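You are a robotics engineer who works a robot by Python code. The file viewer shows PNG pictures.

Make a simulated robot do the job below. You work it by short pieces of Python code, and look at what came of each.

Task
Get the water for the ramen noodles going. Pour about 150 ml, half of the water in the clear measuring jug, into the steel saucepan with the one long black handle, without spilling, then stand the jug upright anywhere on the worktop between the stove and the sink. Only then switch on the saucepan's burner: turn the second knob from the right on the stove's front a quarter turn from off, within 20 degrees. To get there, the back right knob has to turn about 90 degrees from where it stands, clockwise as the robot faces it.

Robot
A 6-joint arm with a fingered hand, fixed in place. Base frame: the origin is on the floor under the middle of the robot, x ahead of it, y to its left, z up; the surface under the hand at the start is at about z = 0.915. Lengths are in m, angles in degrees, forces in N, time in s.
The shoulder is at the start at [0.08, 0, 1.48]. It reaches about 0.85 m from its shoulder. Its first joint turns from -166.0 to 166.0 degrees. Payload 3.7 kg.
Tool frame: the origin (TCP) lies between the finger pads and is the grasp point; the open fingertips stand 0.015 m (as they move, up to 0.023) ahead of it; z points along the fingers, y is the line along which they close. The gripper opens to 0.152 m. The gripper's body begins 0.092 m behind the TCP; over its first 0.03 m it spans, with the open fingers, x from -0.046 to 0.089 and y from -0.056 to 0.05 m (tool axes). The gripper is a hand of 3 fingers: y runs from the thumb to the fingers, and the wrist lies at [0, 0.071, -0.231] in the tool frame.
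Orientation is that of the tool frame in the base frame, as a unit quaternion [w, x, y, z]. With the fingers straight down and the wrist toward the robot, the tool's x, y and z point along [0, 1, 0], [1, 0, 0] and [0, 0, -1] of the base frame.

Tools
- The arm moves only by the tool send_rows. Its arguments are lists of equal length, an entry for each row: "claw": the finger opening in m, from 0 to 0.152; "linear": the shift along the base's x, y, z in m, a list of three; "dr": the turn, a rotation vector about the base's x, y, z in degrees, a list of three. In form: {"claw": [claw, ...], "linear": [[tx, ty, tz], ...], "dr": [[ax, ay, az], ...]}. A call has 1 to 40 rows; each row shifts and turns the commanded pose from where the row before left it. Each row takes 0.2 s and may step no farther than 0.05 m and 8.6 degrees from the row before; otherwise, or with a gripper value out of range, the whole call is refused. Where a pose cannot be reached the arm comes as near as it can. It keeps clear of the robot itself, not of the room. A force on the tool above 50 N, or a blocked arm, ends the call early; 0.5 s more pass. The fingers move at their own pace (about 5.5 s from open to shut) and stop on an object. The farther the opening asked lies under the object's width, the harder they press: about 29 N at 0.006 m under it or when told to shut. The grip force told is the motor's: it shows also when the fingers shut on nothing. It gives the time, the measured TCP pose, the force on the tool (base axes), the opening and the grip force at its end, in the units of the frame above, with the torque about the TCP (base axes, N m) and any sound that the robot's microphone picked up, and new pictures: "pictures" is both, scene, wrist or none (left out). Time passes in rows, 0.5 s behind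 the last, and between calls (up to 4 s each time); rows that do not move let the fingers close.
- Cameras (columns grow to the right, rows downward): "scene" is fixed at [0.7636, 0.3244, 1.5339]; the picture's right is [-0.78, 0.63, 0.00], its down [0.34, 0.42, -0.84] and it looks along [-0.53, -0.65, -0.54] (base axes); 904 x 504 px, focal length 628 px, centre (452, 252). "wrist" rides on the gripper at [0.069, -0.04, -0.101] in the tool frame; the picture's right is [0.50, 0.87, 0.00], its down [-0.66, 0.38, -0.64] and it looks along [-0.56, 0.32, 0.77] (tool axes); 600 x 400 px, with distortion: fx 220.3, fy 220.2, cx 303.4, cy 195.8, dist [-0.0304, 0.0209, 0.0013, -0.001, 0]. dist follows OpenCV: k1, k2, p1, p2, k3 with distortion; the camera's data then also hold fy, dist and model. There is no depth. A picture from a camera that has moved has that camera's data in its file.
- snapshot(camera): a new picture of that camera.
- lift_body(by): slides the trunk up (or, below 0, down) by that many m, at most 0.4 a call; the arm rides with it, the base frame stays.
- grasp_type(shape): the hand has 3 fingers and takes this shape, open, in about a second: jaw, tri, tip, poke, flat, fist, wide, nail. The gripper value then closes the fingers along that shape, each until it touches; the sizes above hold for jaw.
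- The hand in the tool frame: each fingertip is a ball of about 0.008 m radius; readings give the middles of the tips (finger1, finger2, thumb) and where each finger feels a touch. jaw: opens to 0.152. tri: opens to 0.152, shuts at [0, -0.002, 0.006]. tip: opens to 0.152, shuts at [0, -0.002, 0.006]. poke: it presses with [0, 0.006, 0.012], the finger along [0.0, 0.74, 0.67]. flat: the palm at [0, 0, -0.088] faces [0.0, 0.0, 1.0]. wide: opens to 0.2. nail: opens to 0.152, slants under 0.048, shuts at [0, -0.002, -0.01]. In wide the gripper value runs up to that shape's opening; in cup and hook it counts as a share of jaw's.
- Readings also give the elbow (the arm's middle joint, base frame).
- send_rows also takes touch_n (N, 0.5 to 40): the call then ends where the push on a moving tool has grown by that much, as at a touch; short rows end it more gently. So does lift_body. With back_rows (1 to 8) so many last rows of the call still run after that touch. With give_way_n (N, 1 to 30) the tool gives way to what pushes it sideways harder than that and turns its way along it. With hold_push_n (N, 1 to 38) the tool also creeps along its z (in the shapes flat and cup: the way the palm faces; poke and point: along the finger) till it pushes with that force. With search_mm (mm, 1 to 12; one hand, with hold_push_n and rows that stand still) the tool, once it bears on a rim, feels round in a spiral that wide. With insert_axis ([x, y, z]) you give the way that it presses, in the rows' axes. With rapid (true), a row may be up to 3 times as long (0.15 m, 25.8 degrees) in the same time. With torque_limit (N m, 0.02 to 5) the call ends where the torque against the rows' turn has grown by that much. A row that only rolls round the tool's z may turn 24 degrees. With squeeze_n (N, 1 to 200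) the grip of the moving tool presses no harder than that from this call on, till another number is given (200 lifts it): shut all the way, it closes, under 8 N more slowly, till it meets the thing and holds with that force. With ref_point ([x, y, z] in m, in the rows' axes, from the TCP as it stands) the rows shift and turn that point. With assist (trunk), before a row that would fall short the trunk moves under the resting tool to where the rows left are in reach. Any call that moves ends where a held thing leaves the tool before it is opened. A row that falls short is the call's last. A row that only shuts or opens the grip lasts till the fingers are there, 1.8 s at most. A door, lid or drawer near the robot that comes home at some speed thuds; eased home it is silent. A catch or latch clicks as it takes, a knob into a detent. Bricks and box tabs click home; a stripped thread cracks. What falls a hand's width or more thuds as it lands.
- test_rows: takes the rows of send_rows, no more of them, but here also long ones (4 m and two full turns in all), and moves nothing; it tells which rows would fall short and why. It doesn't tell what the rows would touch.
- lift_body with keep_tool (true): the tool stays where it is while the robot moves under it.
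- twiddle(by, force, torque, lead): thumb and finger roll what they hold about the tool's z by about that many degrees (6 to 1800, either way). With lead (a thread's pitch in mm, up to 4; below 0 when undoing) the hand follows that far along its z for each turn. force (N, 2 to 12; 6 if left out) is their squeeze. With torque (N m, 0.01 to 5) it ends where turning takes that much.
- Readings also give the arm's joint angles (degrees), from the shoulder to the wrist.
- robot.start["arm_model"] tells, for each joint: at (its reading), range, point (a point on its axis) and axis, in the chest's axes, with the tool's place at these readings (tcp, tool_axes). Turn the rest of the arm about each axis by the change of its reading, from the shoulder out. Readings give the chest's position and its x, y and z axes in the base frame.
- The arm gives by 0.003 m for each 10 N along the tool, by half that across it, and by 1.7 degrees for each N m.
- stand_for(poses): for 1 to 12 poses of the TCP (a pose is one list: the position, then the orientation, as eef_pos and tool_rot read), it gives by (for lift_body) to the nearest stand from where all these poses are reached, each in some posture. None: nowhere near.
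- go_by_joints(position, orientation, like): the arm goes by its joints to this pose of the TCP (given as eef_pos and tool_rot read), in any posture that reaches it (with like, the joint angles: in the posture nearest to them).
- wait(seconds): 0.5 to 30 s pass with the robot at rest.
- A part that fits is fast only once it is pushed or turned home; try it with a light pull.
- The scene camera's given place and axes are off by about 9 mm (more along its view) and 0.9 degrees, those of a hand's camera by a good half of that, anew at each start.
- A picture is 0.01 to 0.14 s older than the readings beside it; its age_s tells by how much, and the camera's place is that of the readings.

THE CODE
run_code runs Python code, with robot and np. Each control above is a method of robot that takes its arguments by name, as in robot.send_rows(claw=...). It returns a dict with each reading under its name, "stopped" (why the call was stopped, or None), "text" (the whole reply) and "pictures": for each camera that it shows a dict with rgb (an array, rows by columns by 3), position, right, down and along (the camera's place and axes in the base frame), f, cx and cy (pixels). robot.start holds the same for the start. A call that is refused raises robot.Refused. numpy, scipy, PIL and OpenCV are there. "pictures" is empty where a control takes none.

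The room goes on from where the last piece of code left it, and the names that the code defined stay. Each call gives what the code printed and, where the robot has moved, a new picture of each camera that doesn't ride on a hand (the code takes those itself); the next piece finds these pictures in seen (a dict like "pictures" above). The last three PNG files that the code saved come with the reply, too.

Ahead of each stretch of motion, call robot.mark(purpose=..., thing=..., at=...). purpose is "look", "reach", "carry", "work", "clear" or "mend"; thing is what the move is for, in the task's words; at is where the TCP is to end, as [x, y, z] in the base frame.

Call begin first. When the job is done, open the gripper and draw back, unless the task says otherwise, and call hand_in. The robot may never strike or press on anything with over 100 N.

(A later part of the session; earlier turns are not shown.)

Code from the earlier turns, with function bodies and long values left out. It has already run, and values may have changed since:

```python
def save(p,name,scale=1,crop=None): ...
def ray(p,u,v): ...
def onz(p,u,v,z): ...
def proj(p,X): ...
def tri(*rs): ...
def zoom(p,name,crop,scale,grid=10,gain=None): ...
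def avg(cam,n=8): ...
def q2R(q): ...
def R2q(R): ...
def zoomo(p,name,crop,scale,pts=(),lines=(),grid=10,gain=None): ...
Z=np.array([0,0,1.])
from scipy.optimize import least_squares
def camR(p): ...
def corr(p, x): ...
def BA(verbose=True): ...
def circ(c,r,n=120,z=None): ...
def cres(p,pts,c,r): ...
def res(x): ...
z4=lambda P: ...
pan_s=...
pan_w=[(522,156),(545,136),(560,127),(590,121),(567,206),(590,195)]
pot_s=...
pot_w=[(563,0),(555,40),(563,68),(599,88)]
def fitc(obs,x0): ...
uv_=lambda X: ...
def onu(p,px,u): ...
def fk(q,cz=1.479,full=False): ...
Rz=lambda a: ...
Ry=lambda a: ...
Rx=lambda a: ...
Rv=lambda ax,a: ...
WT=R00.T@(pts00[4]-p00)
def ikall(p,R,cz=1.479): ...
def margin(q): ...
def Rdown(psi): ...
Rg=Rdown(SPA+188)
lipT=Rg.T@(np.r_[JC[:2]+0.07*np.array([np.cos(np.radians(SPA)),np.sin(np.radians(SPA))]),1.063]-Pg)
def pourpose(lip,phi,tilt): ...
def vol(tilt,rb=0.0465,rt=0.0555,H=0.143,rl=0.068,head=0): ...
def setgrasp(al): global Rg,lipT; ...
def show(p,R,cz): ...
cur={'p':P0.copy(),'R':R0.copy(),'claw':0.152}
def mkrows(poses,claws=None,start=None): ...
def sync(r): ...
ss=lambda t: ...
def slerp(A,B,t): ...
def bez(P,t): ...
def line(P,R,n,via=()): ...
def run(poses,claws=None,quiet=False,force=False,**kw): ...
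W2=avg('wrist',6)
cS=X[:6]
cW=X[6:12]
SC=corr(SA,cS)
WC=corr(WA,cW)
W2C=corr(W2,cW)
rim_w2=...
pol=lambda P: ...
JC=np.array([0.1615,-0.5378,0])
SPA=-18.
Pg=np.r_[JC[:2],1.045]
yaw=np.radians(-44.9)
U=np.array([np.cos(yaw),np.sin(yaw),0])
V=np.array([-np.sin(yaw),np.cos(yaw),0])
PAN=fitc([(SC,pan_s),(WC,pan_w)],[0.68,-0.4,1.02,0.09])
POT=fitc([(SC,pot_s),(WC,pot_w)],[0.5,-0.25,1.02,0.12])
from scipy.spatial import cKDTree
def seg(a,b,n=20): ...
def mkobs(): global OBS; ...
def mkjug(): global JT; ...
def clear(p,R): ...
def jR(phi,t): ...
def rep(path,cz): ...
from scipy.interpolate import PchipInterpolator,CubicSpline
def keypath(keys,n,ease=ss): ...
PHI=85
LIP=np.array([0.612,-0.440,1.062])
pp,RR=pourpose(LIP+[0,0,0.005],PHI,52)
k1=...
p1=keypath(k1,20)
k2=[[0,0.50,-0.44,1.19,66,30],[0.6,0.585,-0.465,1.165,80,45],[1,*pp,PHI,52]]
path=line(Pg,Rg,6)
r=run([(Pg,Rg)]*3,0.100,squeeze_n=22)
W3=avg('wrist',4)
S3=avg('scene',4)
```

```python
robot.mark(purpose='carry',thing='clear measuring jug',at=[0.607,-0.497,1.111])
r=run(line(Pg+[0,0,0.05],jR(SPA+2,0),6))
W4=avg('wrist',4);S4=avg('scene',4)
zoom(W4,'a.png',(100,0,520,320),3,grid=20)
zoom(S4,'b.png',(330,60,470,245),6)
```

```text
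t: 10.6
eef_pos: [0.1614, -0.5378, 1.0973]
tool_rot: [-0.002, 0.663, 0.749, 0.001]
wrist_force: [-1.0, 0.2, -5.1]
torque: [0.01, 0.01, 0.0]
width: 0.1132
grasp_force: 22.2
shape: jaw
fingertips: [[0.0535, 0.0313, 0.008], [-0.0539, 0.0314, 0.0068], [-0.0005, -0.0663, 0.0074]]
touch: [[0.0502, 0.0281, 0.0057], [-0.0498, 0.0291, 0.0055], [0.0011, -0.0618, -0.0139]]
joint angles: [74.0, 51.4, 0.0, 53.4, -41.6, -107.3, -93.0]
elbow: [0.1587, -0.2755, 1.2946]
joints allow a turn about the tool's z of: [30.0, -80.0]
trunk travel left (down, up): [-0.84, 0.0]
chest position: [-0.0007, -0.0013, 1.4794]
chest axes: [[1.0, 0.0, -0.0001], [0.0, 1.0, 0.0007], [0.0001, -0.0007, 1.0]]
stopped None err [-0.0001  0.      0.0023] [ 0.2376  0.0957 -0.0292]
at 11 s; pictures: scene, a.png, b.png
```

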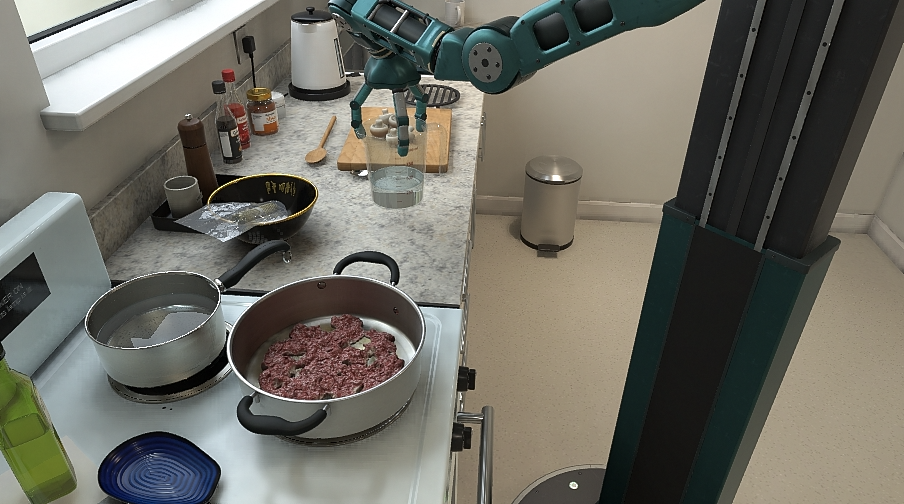

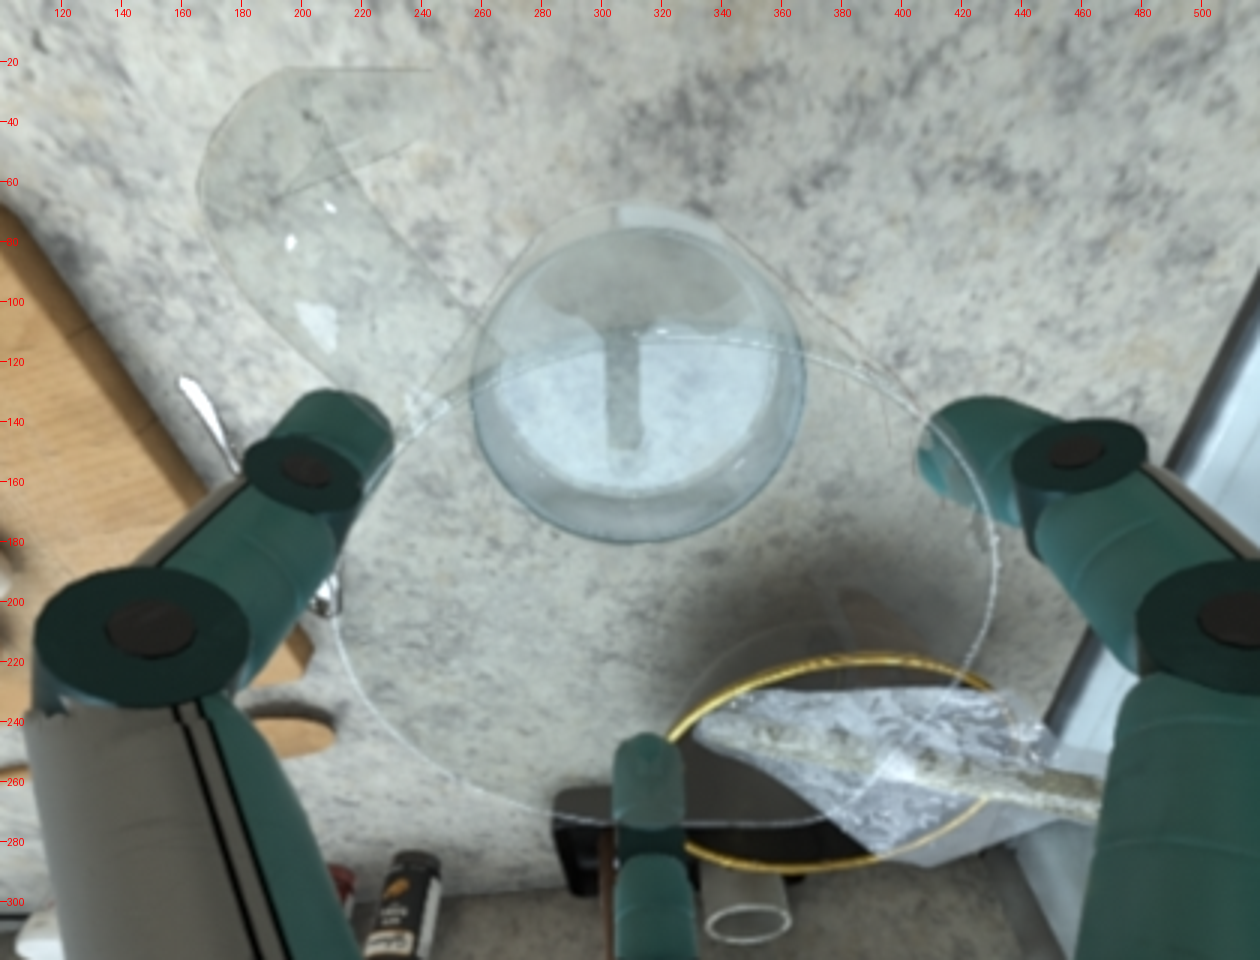

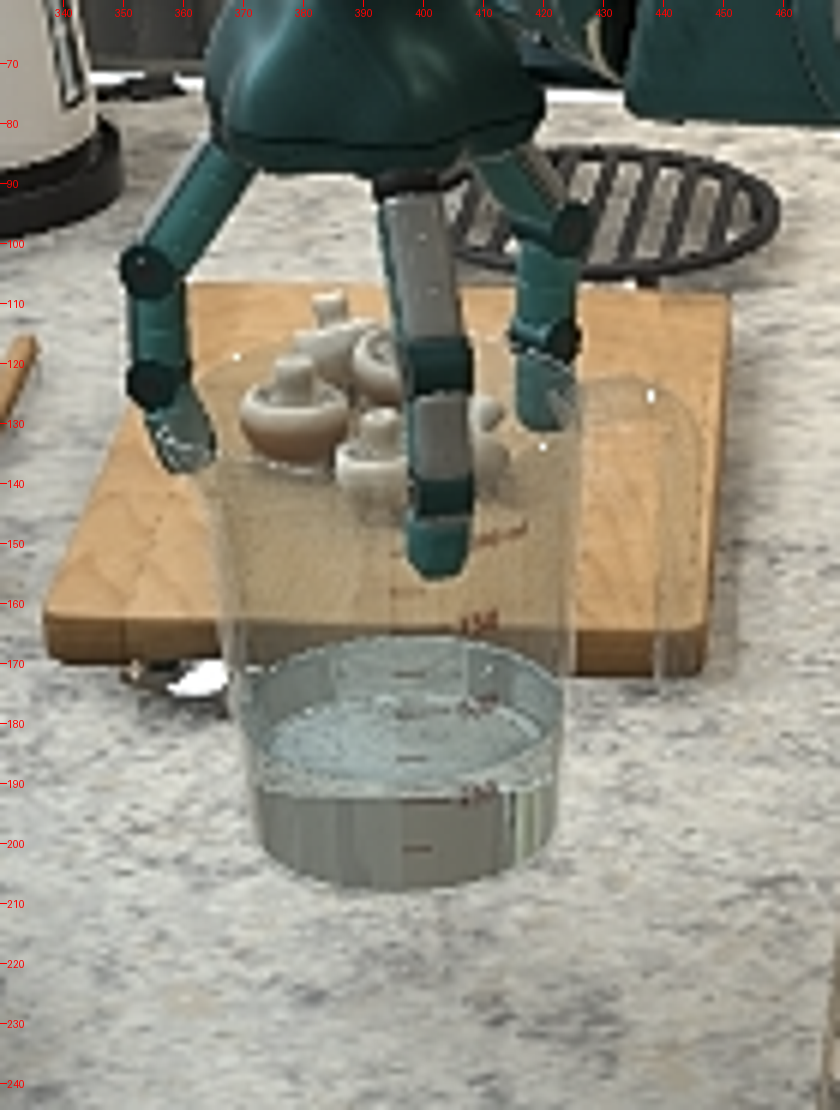

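```python
MID=[0.50,-0.44,1.20,66,30]
k1=[[0,Pg[0],Pg[1],1.095,SPA+2,0],[0.13,0.185,-0.534,1.135,SPA+12,0],[0.35,0.25,-0.52,1.177,14,3],[0.68,0.38,-0.48,1.203,43,15],[1,*MID]]
p1=keypath(k1,20);rep(p1[::2],1.479)
r=run(p1)
W5=avg('wrist',4);S5=avg('scene',4)
zoomo(corr(W5,cW),'a.png',(0,0,600,400),3,[],[circ(PAN[:3],PAN[3]),circ(POT[:3],POT[3])],grid=20)
zoom(S5,'b.png',(60,0,400,360),3,grid=20)
```

```text
[ 0.163 -0.538  1.098] tilt 0 [([74, 51, 0, 54, -42, -107, -94], 8, 1.29)] ({}, 0.968)
[ 0.171 -0.536  1.115] tilt 0 [([73, 51, 0, 58, -42, -108, -99], 7, 1.29)] ({}, 0.985)
[ 0.191 -0.533  1.141] tilt 0 [([71, 51, 0, 64, -43, -109, -107], 6, 1.29)] ({}, 1.011)
[ 0.227 -0.525  1.167] tilt 2 [([66, 52, 0, 69, -44, -108, -116], 7, 1.29)] ({}, 1.036)
[ 0.277 -0.513  1.186] tilt 5 [([60, 52, 0, 71, -46, -106, -124], 9, 1.3)] ({}, 1.052)
[ 0.338 -0.494  1.199] tilt 11 [([51, 52, 0, 72, -49, -102, -131], 13, 1.3)] ({}, 1.063)
[ 0.395 -0.475  1.203] tilt 17 [([44, 52, 0, 71, -52, -96, -134], 19, 1.29)] ({'panh': 0.057}, 1.064)
[ 0.442 -0.46   1.203] tilt 22 [([37, 51, 0, 69, -56, -89, -135], 26, 1.29)] ({'panh': 0.044}, 1.064)
[ 0.478 -0.448  1.201] tilt 27 [([33, 51, 0, 66, -59, -84, -135], 31, 1.29)] ({'panh': 0.036}, 1.063)
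[ 0.497 -0.441  1.2  ] tilt 30 [([31, 50, 0, 65, -61, -81, -134], 34, 1.29)] ({'panh': 0.036}, 1.063)
t: 15.8
eef_pos: [0.4998, -0.4383, 1.2001]
tool_rot: [-0.102, 0.011, 0.966, -0.236]
wrist_force: [0.3, -0.2, -4.3]
torque: [0.16, -0.08, -0.01]
width: 0.1134
grasp_force: 22.3
shape: jaw
fingertips: [[0.0535, 0.0313, 0.008], [-0.0539, 0.0314, 0.0068], [-0.0004, -0.0656, 0.0068]]
touch: [[0.0504, 0.0286, 0.0061], [-0.0498, 0.0285, 0.0061], [0.0004, -0.0611, -0.014]]
joint angles: [30.2, 50.5, 0.0, 64.6, -60.9, -81.1, -133.6]
elbow: [0.3258, -0.1449, 1.2878]
joints allow a turn about the tool's z of: [50.0, -30.0]
trunk travel left (down, up): [-0.84, 0.0]
chest position: [0.0018, -0.0003, 1.4791]
chest axes: [[1.0, 0.0, -0.0005], [0.0, 1.0, 0.0006], [0.0005, -0.0006, 1.0]]
stopped None err [-0.0002  0.0017  0.0001] [ 0.1212 -0.2059 -0.2678]
at 16 s; pictures: scene, a.png, b.png
```

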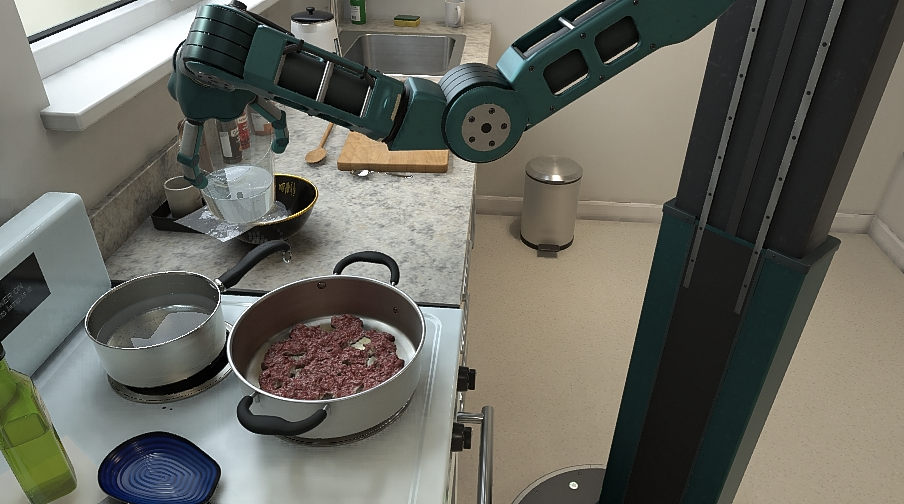

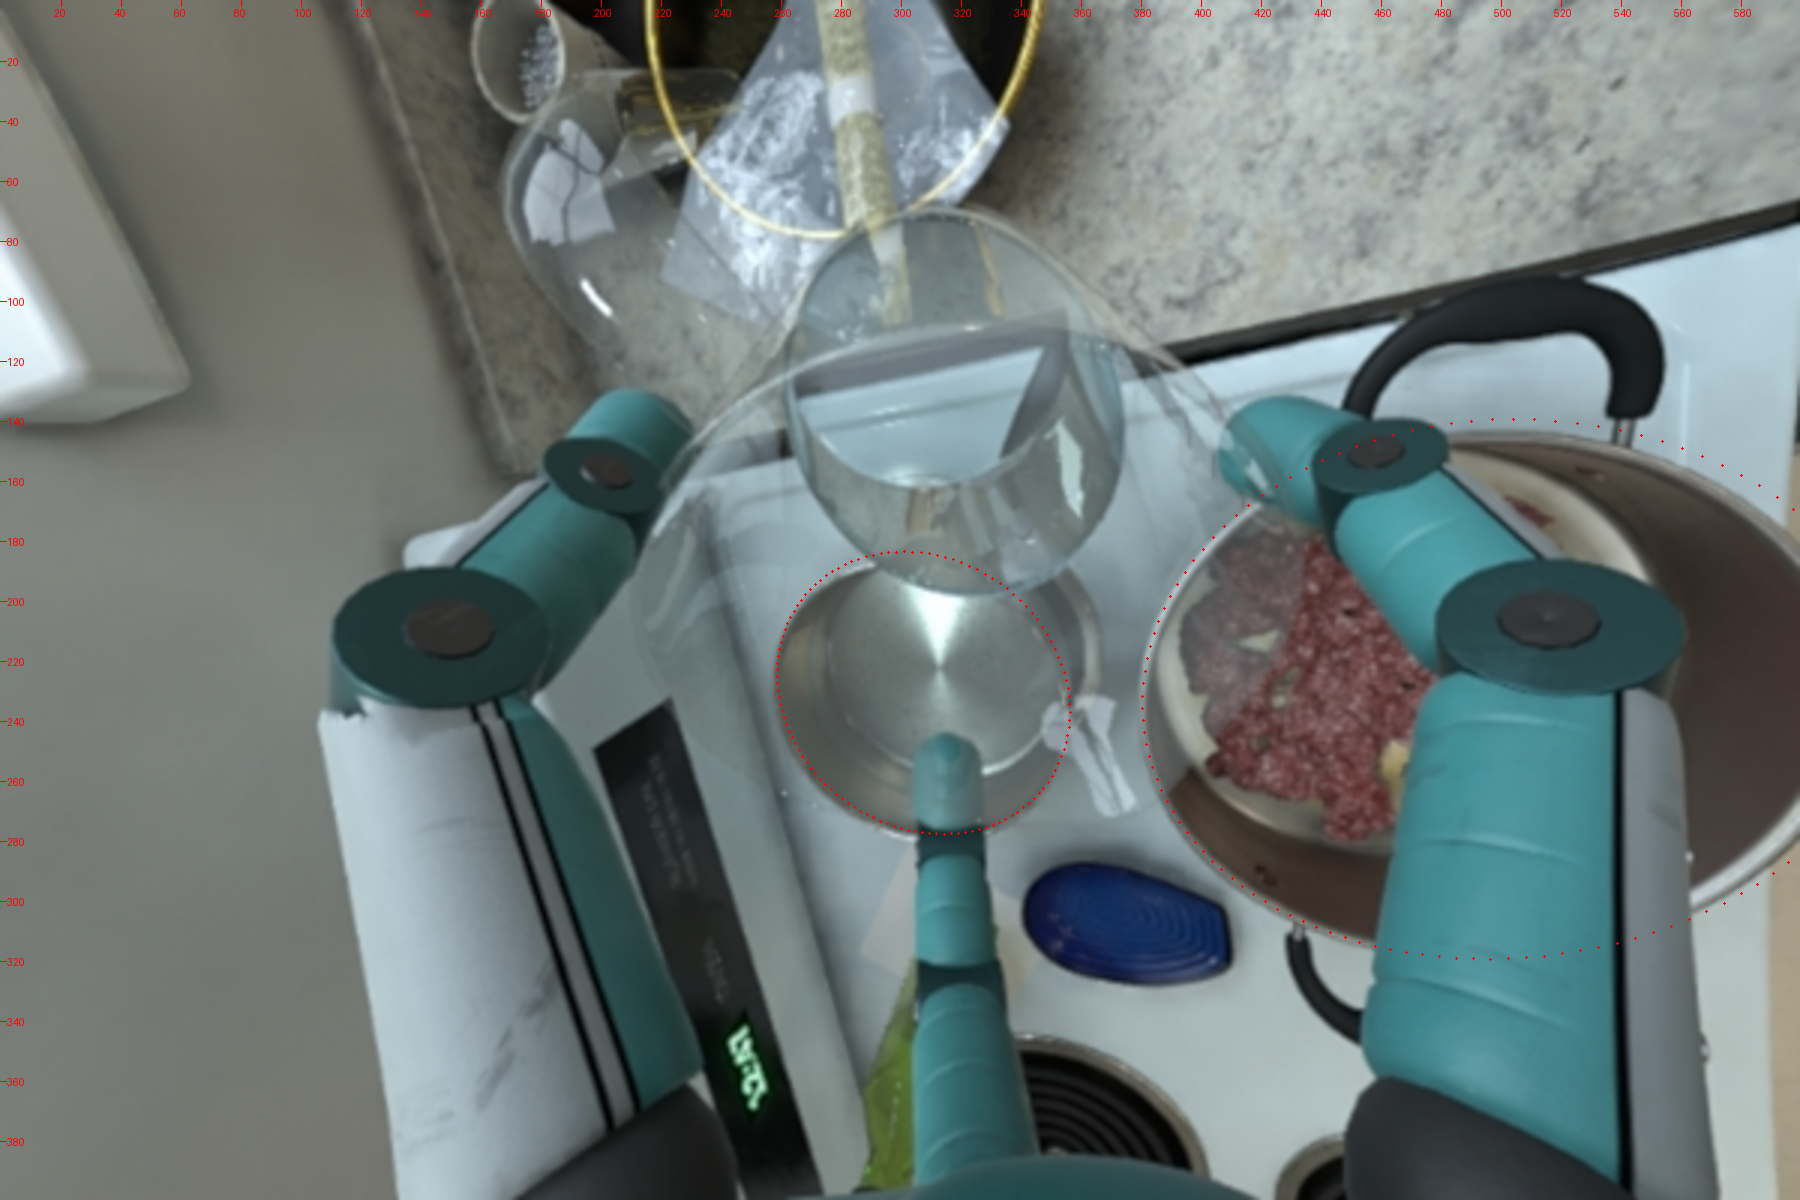

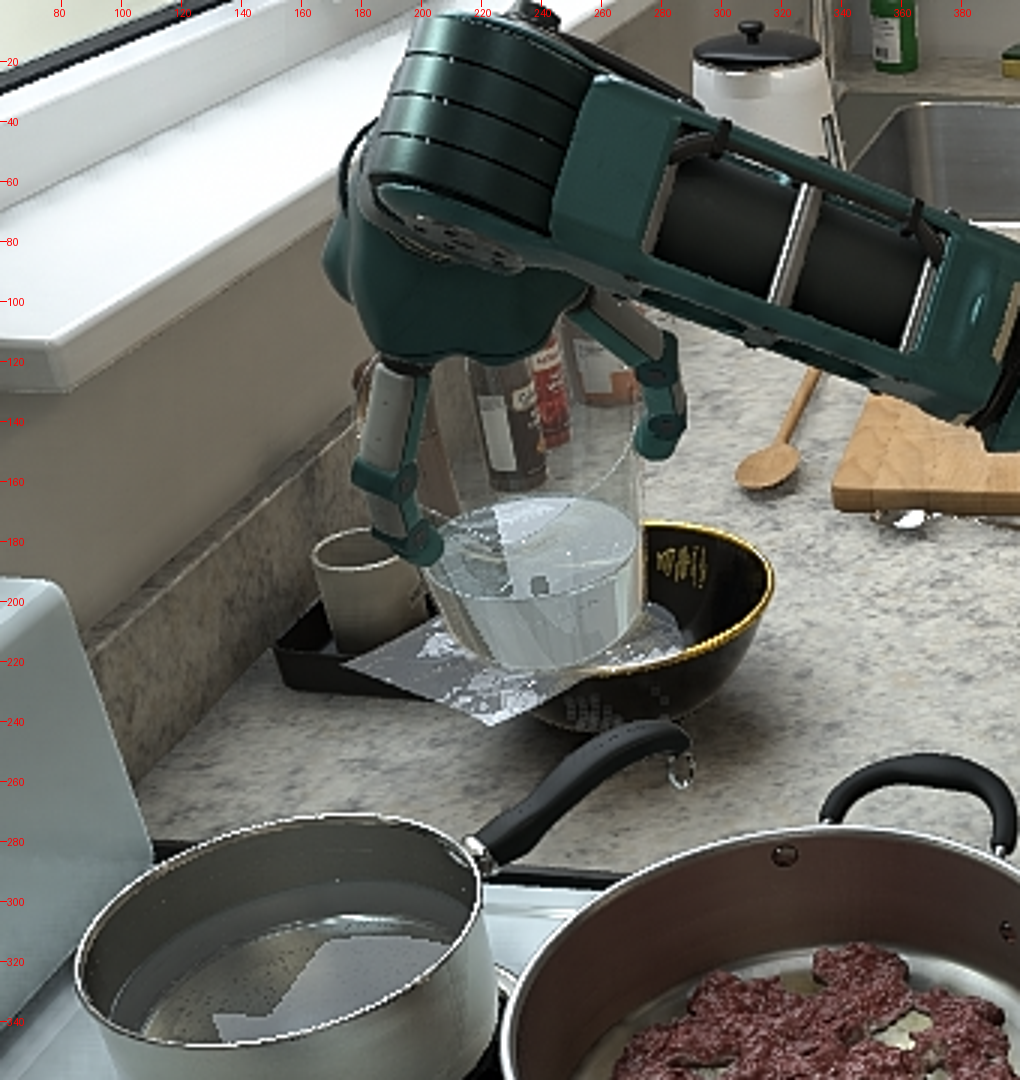

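```python
W5C=corr(W5,cW)
pan_w5=[(257.8,226),(264,206),(276,194),(290,187.5),(262,247),(275,265),(300,279),(335,275.5),(350,261),(356,240),(352,218),(343,204)]
PAN=fitc([(SC,pan_s),(W5C,pan_w5)],PAN)
for a,b_ in [((33,252),(197,249)),((50.5,292.5),(223,232.5))]:
    t=tri(ray(SC,*a),ray(W5C,*b_));print(uv_(t[0]),t[1])
mkobs()
print(uv_(PAN[:3]))
poses=[[*map(float,p),*R2q(R)] for p,R in [pourpose(LIP,PHI,t) for t in (52,60,68,74)]]
print(robot.stand_for(poses=poses)['text'])
r=robot.lift_body(by=-0.17,keep_tool=True);print(r['text'])
print(np.array(r['eef_pos'])-cur['p'])
```

```text
[ 0.6393 -0.4304  1.0075  0.0835] [-0.5 -2.5 -1.1  0.9  0.  -0.1 -0.7  0.1  1.2 -0.7 -0.1 -0.1  0.3 -0.4
  1.3  0.5 -0.3 -0.1  1.7  1.5  1.2  0.3 -0.6 -0.8  0.3  0.8]
[0.9169 0.1271 1.0724] [np.float64(0.0009985448979567618), np.float64(0.000998544897956658)]
[0.9158 0.1278 1.0064] [np.float64(0.0016316787602359162), np.float64(0.001631678760236172)]
[0.7567 0.1464 1.0075]
by: None
t: 19.1
eef_pos: [0.5001, -0.4404, 1.2016]
tool_rot: [-0.102, 0.011, 0.966, -0.236]
wrist_force: [0.0, -0.7, -3.8]
torque: [0.2, -0.09, 0.03]
width: 0.1133
grasp_force: 21.9
shape: jaw
fingertips: [[0.0535, 0.0313, 0.008], [-0.0539, 0.0314, 0.0068], [0.0007, -0.0661, 0.0074]]
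touch: [[0.05, 0.028, 0.0072], [-0.0498, 0.0286, 0.0068], [0.001, -0.0609, -0.0139]]
joint angles: [30.3, 66.9, 0.0, 68.1, -59.7, -91.0, -150.9]
elbow: [0.3628, -0.1672, 1.2098]
trunk travel left (down, up): [-0.67, 0.17]
chest position: [0.0013, -0.0005, 1.3109]
chest axes: [[1.0, 0.0, -0.0006], [0.0, 1.0, 0.0007], [0.0006, -0.0007, 1.0]]
[ 0.0001 -0.0004  0.0016]
at 19 s; pictures: scene
```

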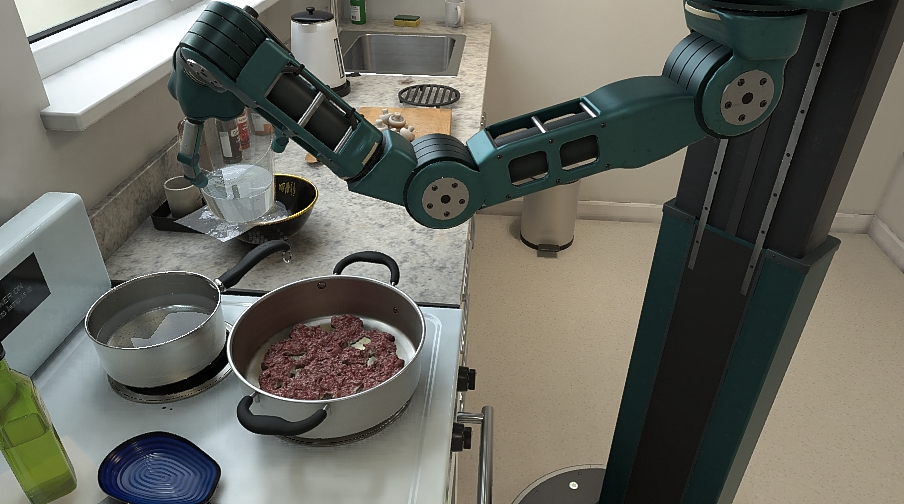

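```python
PHI=85;LIP=np.array([0.618,-0.436,1.062])
pp,RR=pourpose(LIP+[0,0,0.010],PHI,50)
k2=[[0,*MID],[0.6,0.588,-0.462,1.172,80,43],[1,*pp,PHI,50]]
p2=keypath(k2,14)
lipz=lambda t:LIP+[0,0,np.interp(t,[50,58,66,74],[0.010,-0.002,-0.012,-0.014])]
p3=[pourpose(lipz(t),PHI,t) for t in range(52,76,2)]
rep(p2[1::2]+p3[::2],1.31)
print(robot.test_rows(**mkrows(p2+p3))['text'])
for t in (60,66,72):
    p,R=pourpose(lipz(t),PHI,t);print(t,p+R@WT)
```

```text
[ 0.511 -0.441  1.2  ] tilt 31 [([30, 67, 0, 66, -60, -89, -150], 22, 1.21)] ({'panh': 0.04}, 1.063)
[ 0.536 -0.444  1.196] tilt 35 [([28, 67, 0, 62, -61, -83, -148], 24, 1.21)] ({'pan': 0.062, 'panh': 0.051}, 1.061)
[ 0.566 -0.452  1.186] tilt 39 [([27, 67, 0, 56, -63, -75, -145], 27, 1.21)] ({'pan': 0.05, 'panh': 0.067}, 1.054)
[ 0.589 -0.462  1.172] tilt 43 [([26, 67, 0, 51, -66, -67, -140], 32, 1.21)] ({'pan': 0.04, 'bowl': 0.067}, 1.043)
[ 0.603 -0.476  1.148] tilt 47 [([27, 66, 0, 44, -71, -60, -133], 39, 1.2)] ({'pan': 0.032, 'panel': 0.046, 'bowl': 0.067}, 1.024)
[ 0.611 -0.489  1.124] tilt 49 [([27, 66, 0, 36, -77, -55, -125], 34, 1.2)] ({'pan': 0.023, 'panel': 0.028}, 1.002)
[ 0.613 -0.495  1.114] tilt 50 [([28, 67, 0, 32, -81, -54, -120], 30, 1.21)] ({'pan': 0.02, 'panel': 0.021}, 0.993)
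[ 0.613 -0.493  1.113] tilt 52 [([27, 66, 0, 33, -84, -54, -118], 31, 1.2)] ({'pan': 0.021, 'panel': 0.021}, 0.994)
[ 0.613 -0.49   1.111] tilt 56 [([26, 64, 0, 32, -90, -54, -114], 30, 1.19)] ({'pan': 0.022, 'panel': 0.02}, 0.998)
[ 0.614 -0.486  1.109] tilt 60 [([26, 63, 0, 31, -96, -54, -109], 29, 1.19)] ({'pan': 0.023, 'panel': 0.02}, 1.002)
[ 0.614 -0.483  1.108] tilt 64 [([25, 62, 0, 28, -103, -56, -104], 26, 1.18)] ({'pan': 0.025, 'panh': 0.068, 'panel': 0.021}, 1.007)
[ 0.614 -0.479  1.108] tilt 68 [([24, 63, 0, 24, -110, -58, -98], 22, 1.18)] ({'pan': 0.028, 'panh': 0.067, 'panel': 0.021}, 1.014)
[ 0.615 -0.475  1.11 ] tilt 72 [] ({'pan': 0.033, 'panh': 0.068, 'panel': 0.023}, 1.023)
every row is in reach
fingertips at the last pose, as now bent (base frame): [[0.553, -0.471, 1.102], [0.654, -0.468, 1.062], [0.639, -0.498, 1.168]]
60 [ 0.6063 -0.2526  1.168 ]
66 [ 0.6072 -0.2421  1.1409]
72 [ 0.6079 -0.2337  1.1188]
at 19 s; pictures: scene
```

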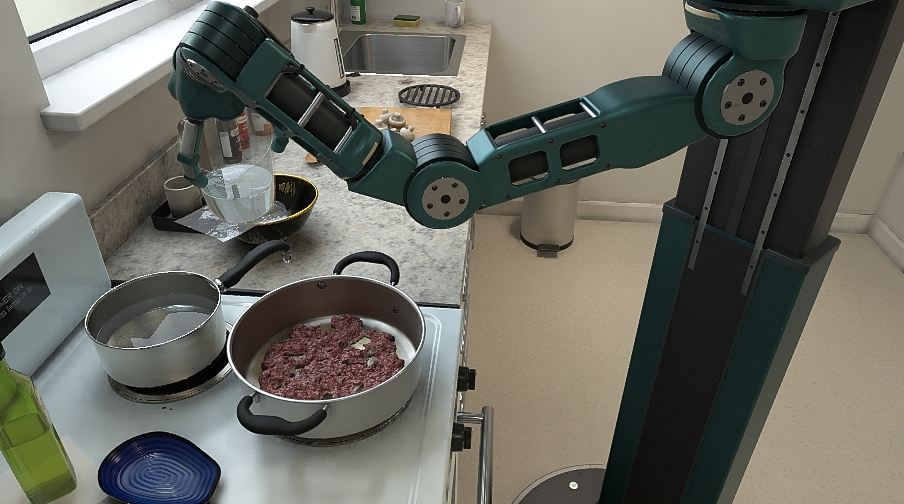

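```python
PHI=86;LIP=np.array([0.615,-0.436,1.062])
lipz=lambda t:LIP+[0,0,np.interp(t,[50,58,64,74],[0.010,-0.002,-0.008,-0.002])]
pp,RR=pourpose(lipz(50),PHI,50)
k2=[[0,*MID],[0.6,0.586,-0.462,1.172,81,43],[1,*pp,PHI,50]]
p2=keypath(k2,14)
robot.mark(purpose='carry',thing='clear measuring jug',at=pp.tolist())
r=run(p2,quiet=True)
b=robot.wait(seconds=3);print(b['text'])
W6=avg('wrist',4);S6=avg('scene',4)
zoomo(corr(W6,cW),'a.png',(130,40,530,400),3,[lipz(50),np.r_[LIP[:2],0.96]],[circ(PAN[:3],PAN[3],40)],grid=20)
zoomo(corr(S6,cS),'b.png',(20,100,320,420),4,[lipz(50)],grid=20)
```

```text
stopped None err [-0.0002  0.0017  0.0009] [ 0.2735 -0.1768 -0.0229]
t: 25.6
eef_pos: [0.6106, -0.495, 1.1151]
tool_rot: [-0.099, -0.149, 0.895, -0.41]
wrist_force: [1.5, -0.6, -4.2]
mean force: [-0.02, -0.13, -4.52]
torque: [0.29, -0.05, -0.01]
width: 0.1132
grasp_force: 22.2
shape: jaw
fingertips: [[0.0535, 0.0313, 0.008], [-0.0539, 0.0314, 0.0068], [0.0007, -0.0661, 0.0074]]
touch: [[0.05, 0.0279, 0.0066], [-0.0496, 0.0286, 0.0056], [0.0013, -0.0613, -0.0153]]
joint angles: [27.9, 63.9, 0.0, 38.4, -77.6, -53.2, -124.5]
elbow: [0.3677, -0.1492, 1.1912]
trunk travel left (down, up): [-0.67, 0.17]
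chest position: [0.0014, -0.0006, 1.3109]
chest axes: [[1.0, 0.0, -0.0007], [0.0, 1.0, 0.0007], [0.0007, -0.0007, 1.0]]
at 26 s; pictures: scene, a.png, b.png
```

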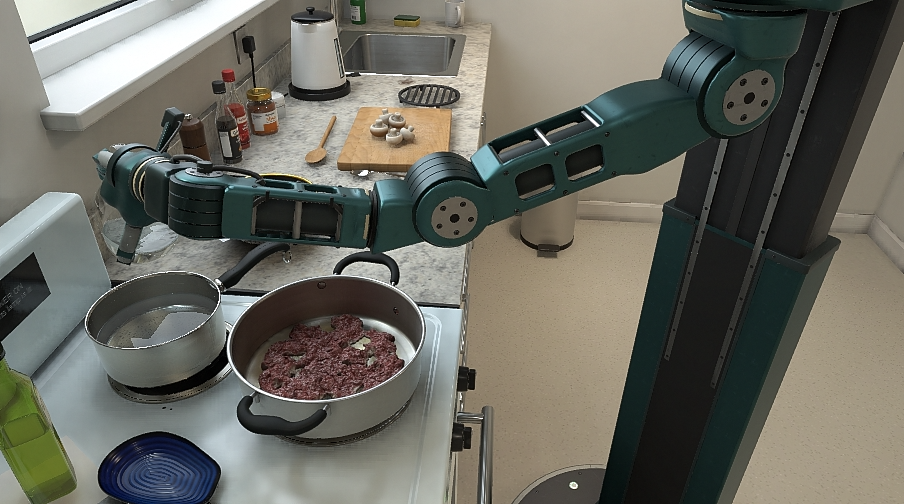

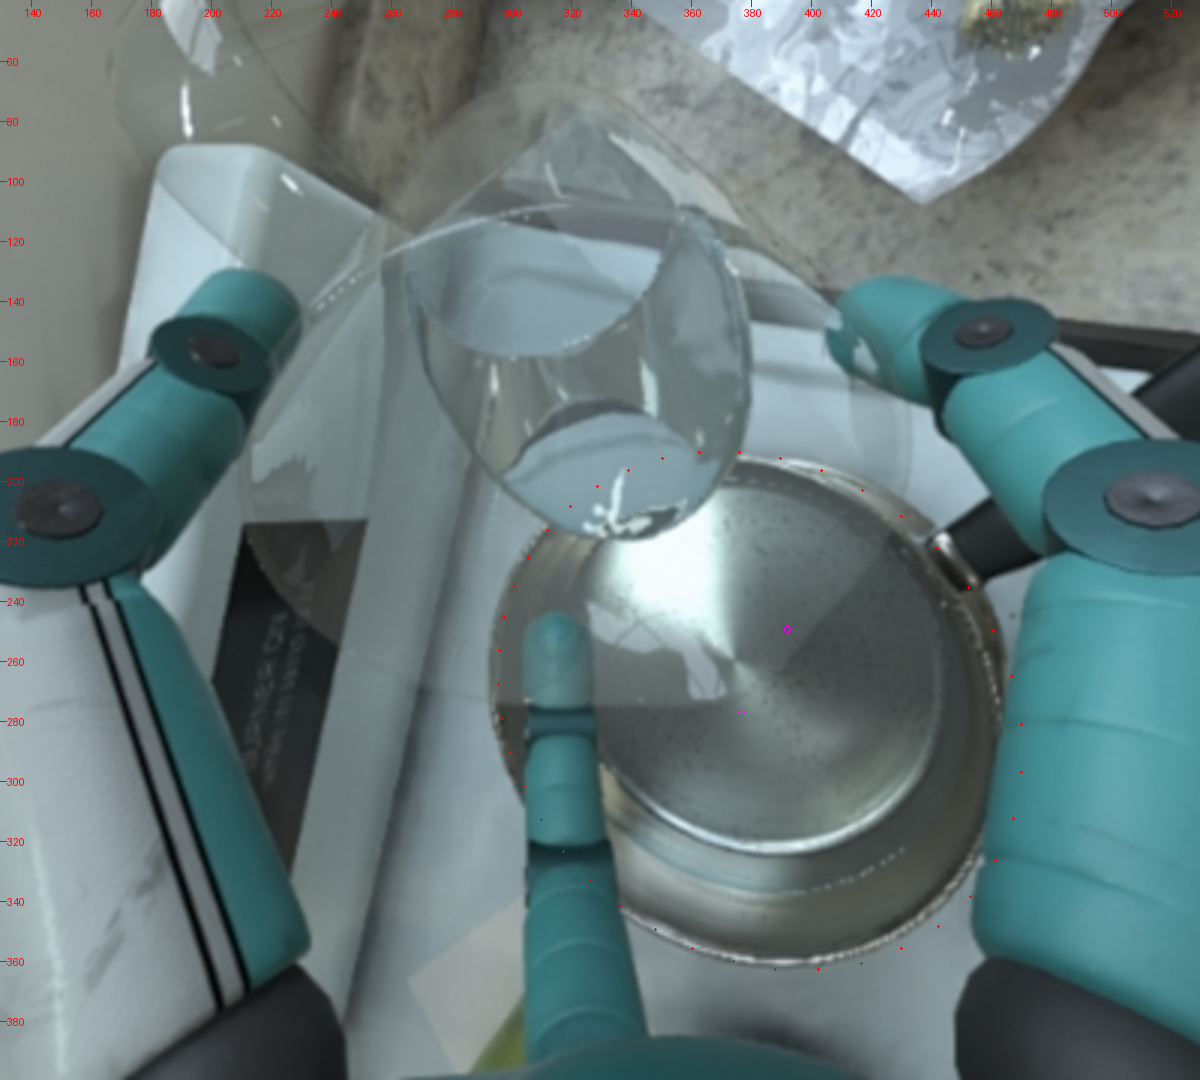

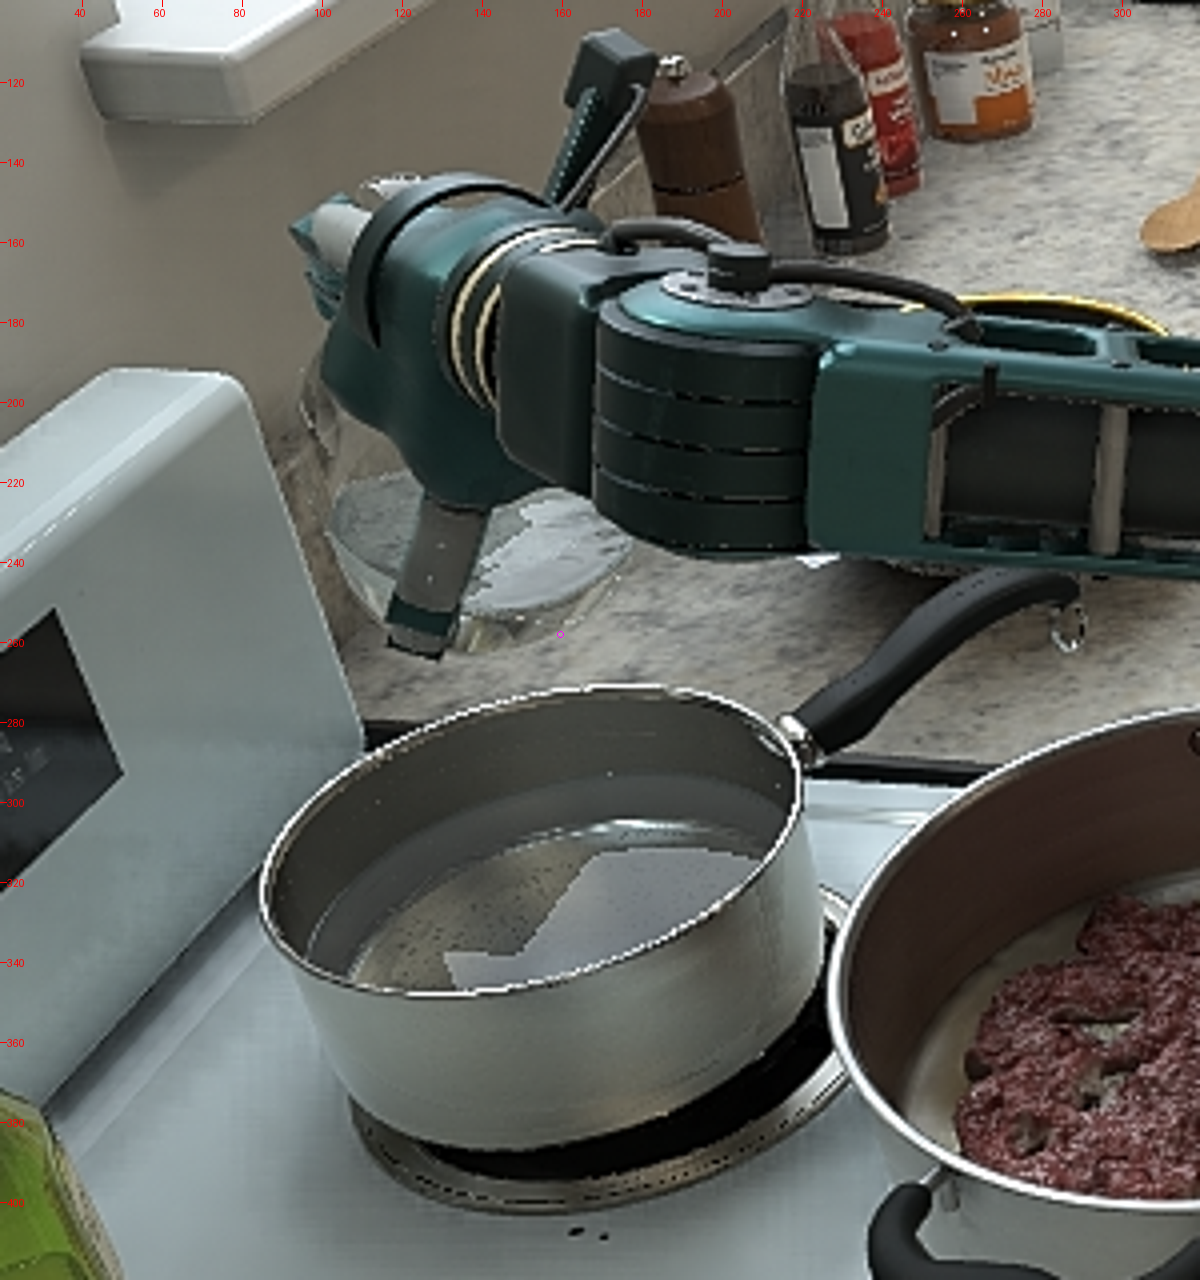

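```python
F0=-4.52
robot.mark(purpose='work',thing='water from the measuring jug into the saucepan',at=pourpose(lipz(66),PHI,66)[0].tolist())
TILT=50
def tilt_to(ts,**kw):
    global TILT
    r=run([pourpose(lipz(t),PHI,t) for t in ts],quiet=True,**kw);TILT=ts[-1]
    print('t',r['t'],'tilt',np.degrees(np.arccos(-q2R(r['tool_rot'])[2,2])),r['wrist_force'],r['torque'],{k:v for k,v in r.items() if 'sound' in k or 'mean' in k or 'hear' in k})
    return r
def look():
    w=robot.snapshot(camera='wrist')['pictures']['wrist'];s_=robot.snapshot(camera='scene')['pictures']['scene']
    zoom(w,'a.png',(200,60,480,380),3,grid=20);zoom(s_,'b.png',(60,170,260,400),4,grid=20);return w,s_
r=tilt_to([50.5,51.5,53,54.5,56,57.3,58.4,59.3,60.1,60.8,61.4,61.8,62])
w7,s7=look()
b=robot.wait(seconds=1.5);print(b['text'])
```

```text
stopped None err [0.0002 0.0007 0.0007] [ 0.1392 -0.0843  0.1011]
t 28.7 tilt 61.85531816221571 [0.3, -0.1, -4.2] [0.26, -0.04, 0.01] {}
t: 31.7
eef_pos: [0.6117, -0.484, 1.1103]
tool_rot: [-0.119, -0.142, 0.846, -0.5]
wrist_force: [0.1, -1.0, -3.6]
mean force: [0.11, -0.19, -4.26]
torque: [0.25, -0.02, 0.01]
width: 0.1132
grasp_force: 22.3
shape: jaw
fingertips: [[0.0535, 0.0313, 0.008], [-0.0539, 0.0314, 0.0068], [0.0007, -0.0661, 0.0074]]
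touch: [[0.0496, 0.028, 0.0068], [-0.0496, 0.029, 0.0063], [0.0016, -0.0608, -0.0138]]
joint angles: [25.5, 59.3, 0.0, 37.4, -96.6, -53.1, -111.7]
elbow: [0.3597, -0.1322, 1.1689]
trunk travel left (down, up): [-0.67, 0.17]
chest position: [0.0014, -0.0005, 1.3109]
chest axes: [[1.0, 0.0, -0.0007], [0.0, 1.0, 0.0007], [0.0007, -0.0007, 1.0]]
at 32 s; pictures: scene, a.png, b.png
```

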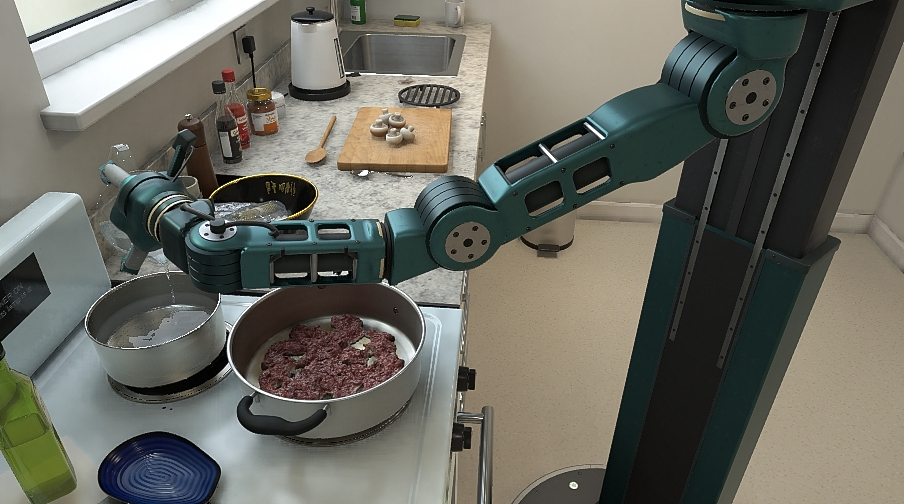

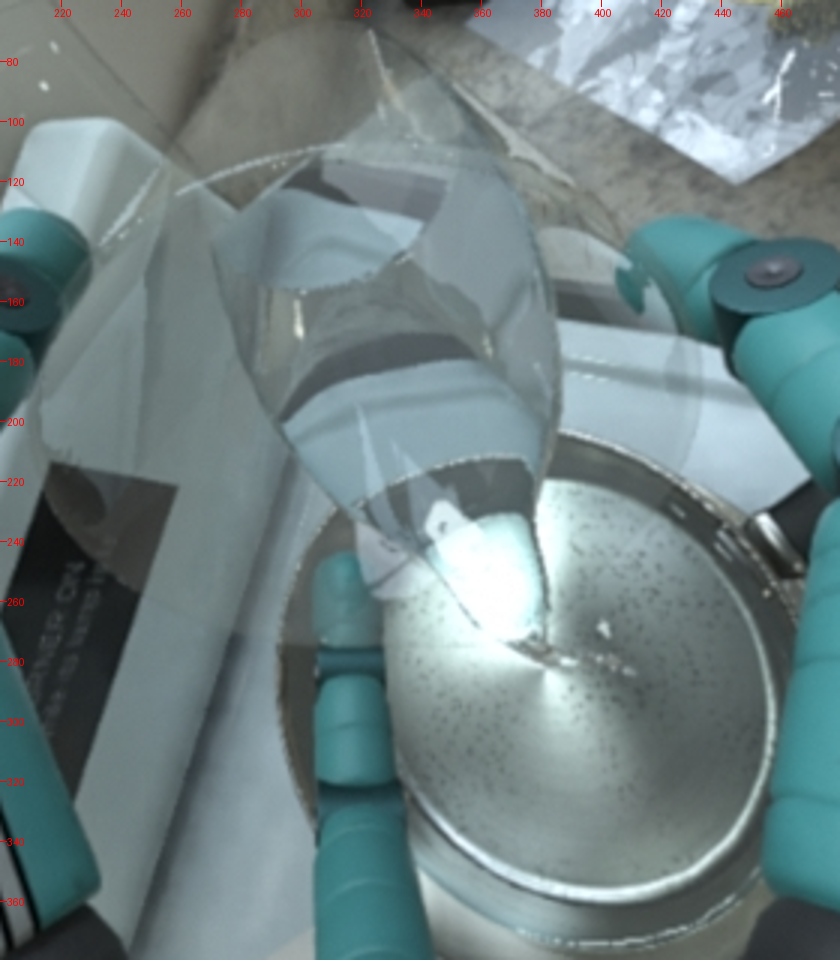

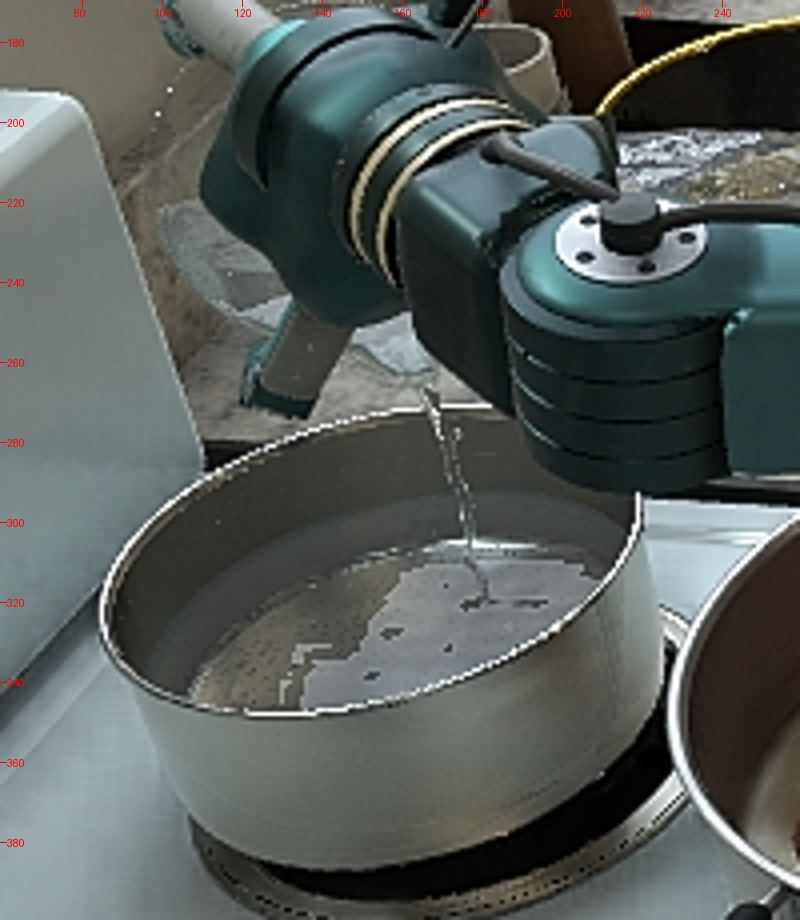

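```python
r=tilt_to([62.4,63.1,63.9,64.7,65.4,66,66.4,66.6])
hist=[]
w8,s8=look()
for i in range(7):
    b=robot.wait(seconds=1.0);ml=(b['mean force'][2]-F0)/9.81*1000;hist.append((b['t'],ml));print(b['t'],b['mean force'],round(ml),b['torque'])
    if len(hist)>=2 and np.mean([h[1] for h in hist[-2:]])>=138: break
    if i==3 and np.mean([h[1] for h in hist[-2:]])<120: tilt_to([67,67.5,67.8])
w9=robot.snapshot(camera='wrist')['pictures']['wrist']
t0=TILT
r=tilt_to([t0+(56-t0)*ss((i+1)/6) for i in range(6)])
b=robot.wait(seconds=4);print(b['text']);print('poured',(b['mean force'][2]-F0)/9.81*1000)
W10=avg('wrist',4);S10=avg('scene',4)
zoom(w9,'a.png',(200,60,480,380),3,grid=20)
zoom(W10,'c.png',(200,60,480,380),3,grid=20)
```

```text
stopped None err [ 0.0002 -0.0011  0.0026] [-0.0955 -0.0589  0.193 ]
t 38.7 tilt 66.6912718913205 [-0.7, 0.0, -3.7] [0.23, -0.03, 0.0] {}
41.3 [0.19, 0.02, -3.33] 121 [0.26, 0.01, -0.01]
42.6 [-0.08, -0.07, -3.36] 118 [0.25, -0.06, 0.02]
43.9 [-0.03, 0.24, -3.43] 111 [0.22, 0.01, 0.0]
45.1 [-0.1, -0.09, -3.31] 123 [0.23, -0.01, -0.01]
stopped None err [-0.0003  0.0004  0.0003] [0.1971 0.0274 0.2375]
t 46.8 tilt 67.6051626542082 [1.1, 0.0, -3.9] [0.18, 0.01, -0.03] {}
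48.0 [0.01, 0.18, -3.02] 153 [0.21, -0.02, -0.02]
stopped None err [-0.0001 -0.0008  0.001 ] [ 0.2279 -0.1869 -0.0274]
t 50.6 tilt 55.75970843292756 [-0.5, 0.7, -2.6] [0.19, -0.01, 0.04] {}
t: 54.9
eef_pos: [0.6112, -0.4903, 1.1119]
tool_rot: [-0.108, -0.145, 0.872, -0.455]
wrist_force: [-0.2, -0.3, -3.4]
mean force: [-0.03, 0.13, -3.18]
torque: [0.21, 0.0, 0.0]
width: 0.1131
grasp_force: 22.4
shape: jaw
fingertips: [[0.0535, 0.0313, 0.008], [-0.0539, 0.0314, 0.0068], [0.0007, -0.0661, 0.0074]]
touch: [[0.0506, 0.0284, 0.0065], [-0.0502, 0.0285, 0.0057], [0.0006, -0.0604, -0.0138]]
joint angles: [26.6, 61.4, 0.0, 38.4, -87.0, -52.9, -118.4]
elbow: [0.3627, -0.1413, 1.1762]
trunk travel left (down, up): [-0.67, 0.17]
chest position: [0.0012, -0.0004, 1.3109]
chest axes: [[1.0, 0.0, -0.0005], [0.0, 1.0, 0.0005], [0.0005, -0.0005, 1.0]]
poured 136.59531090723746
at 55 s; pictures: scene, b.png, a.png, c.png
```

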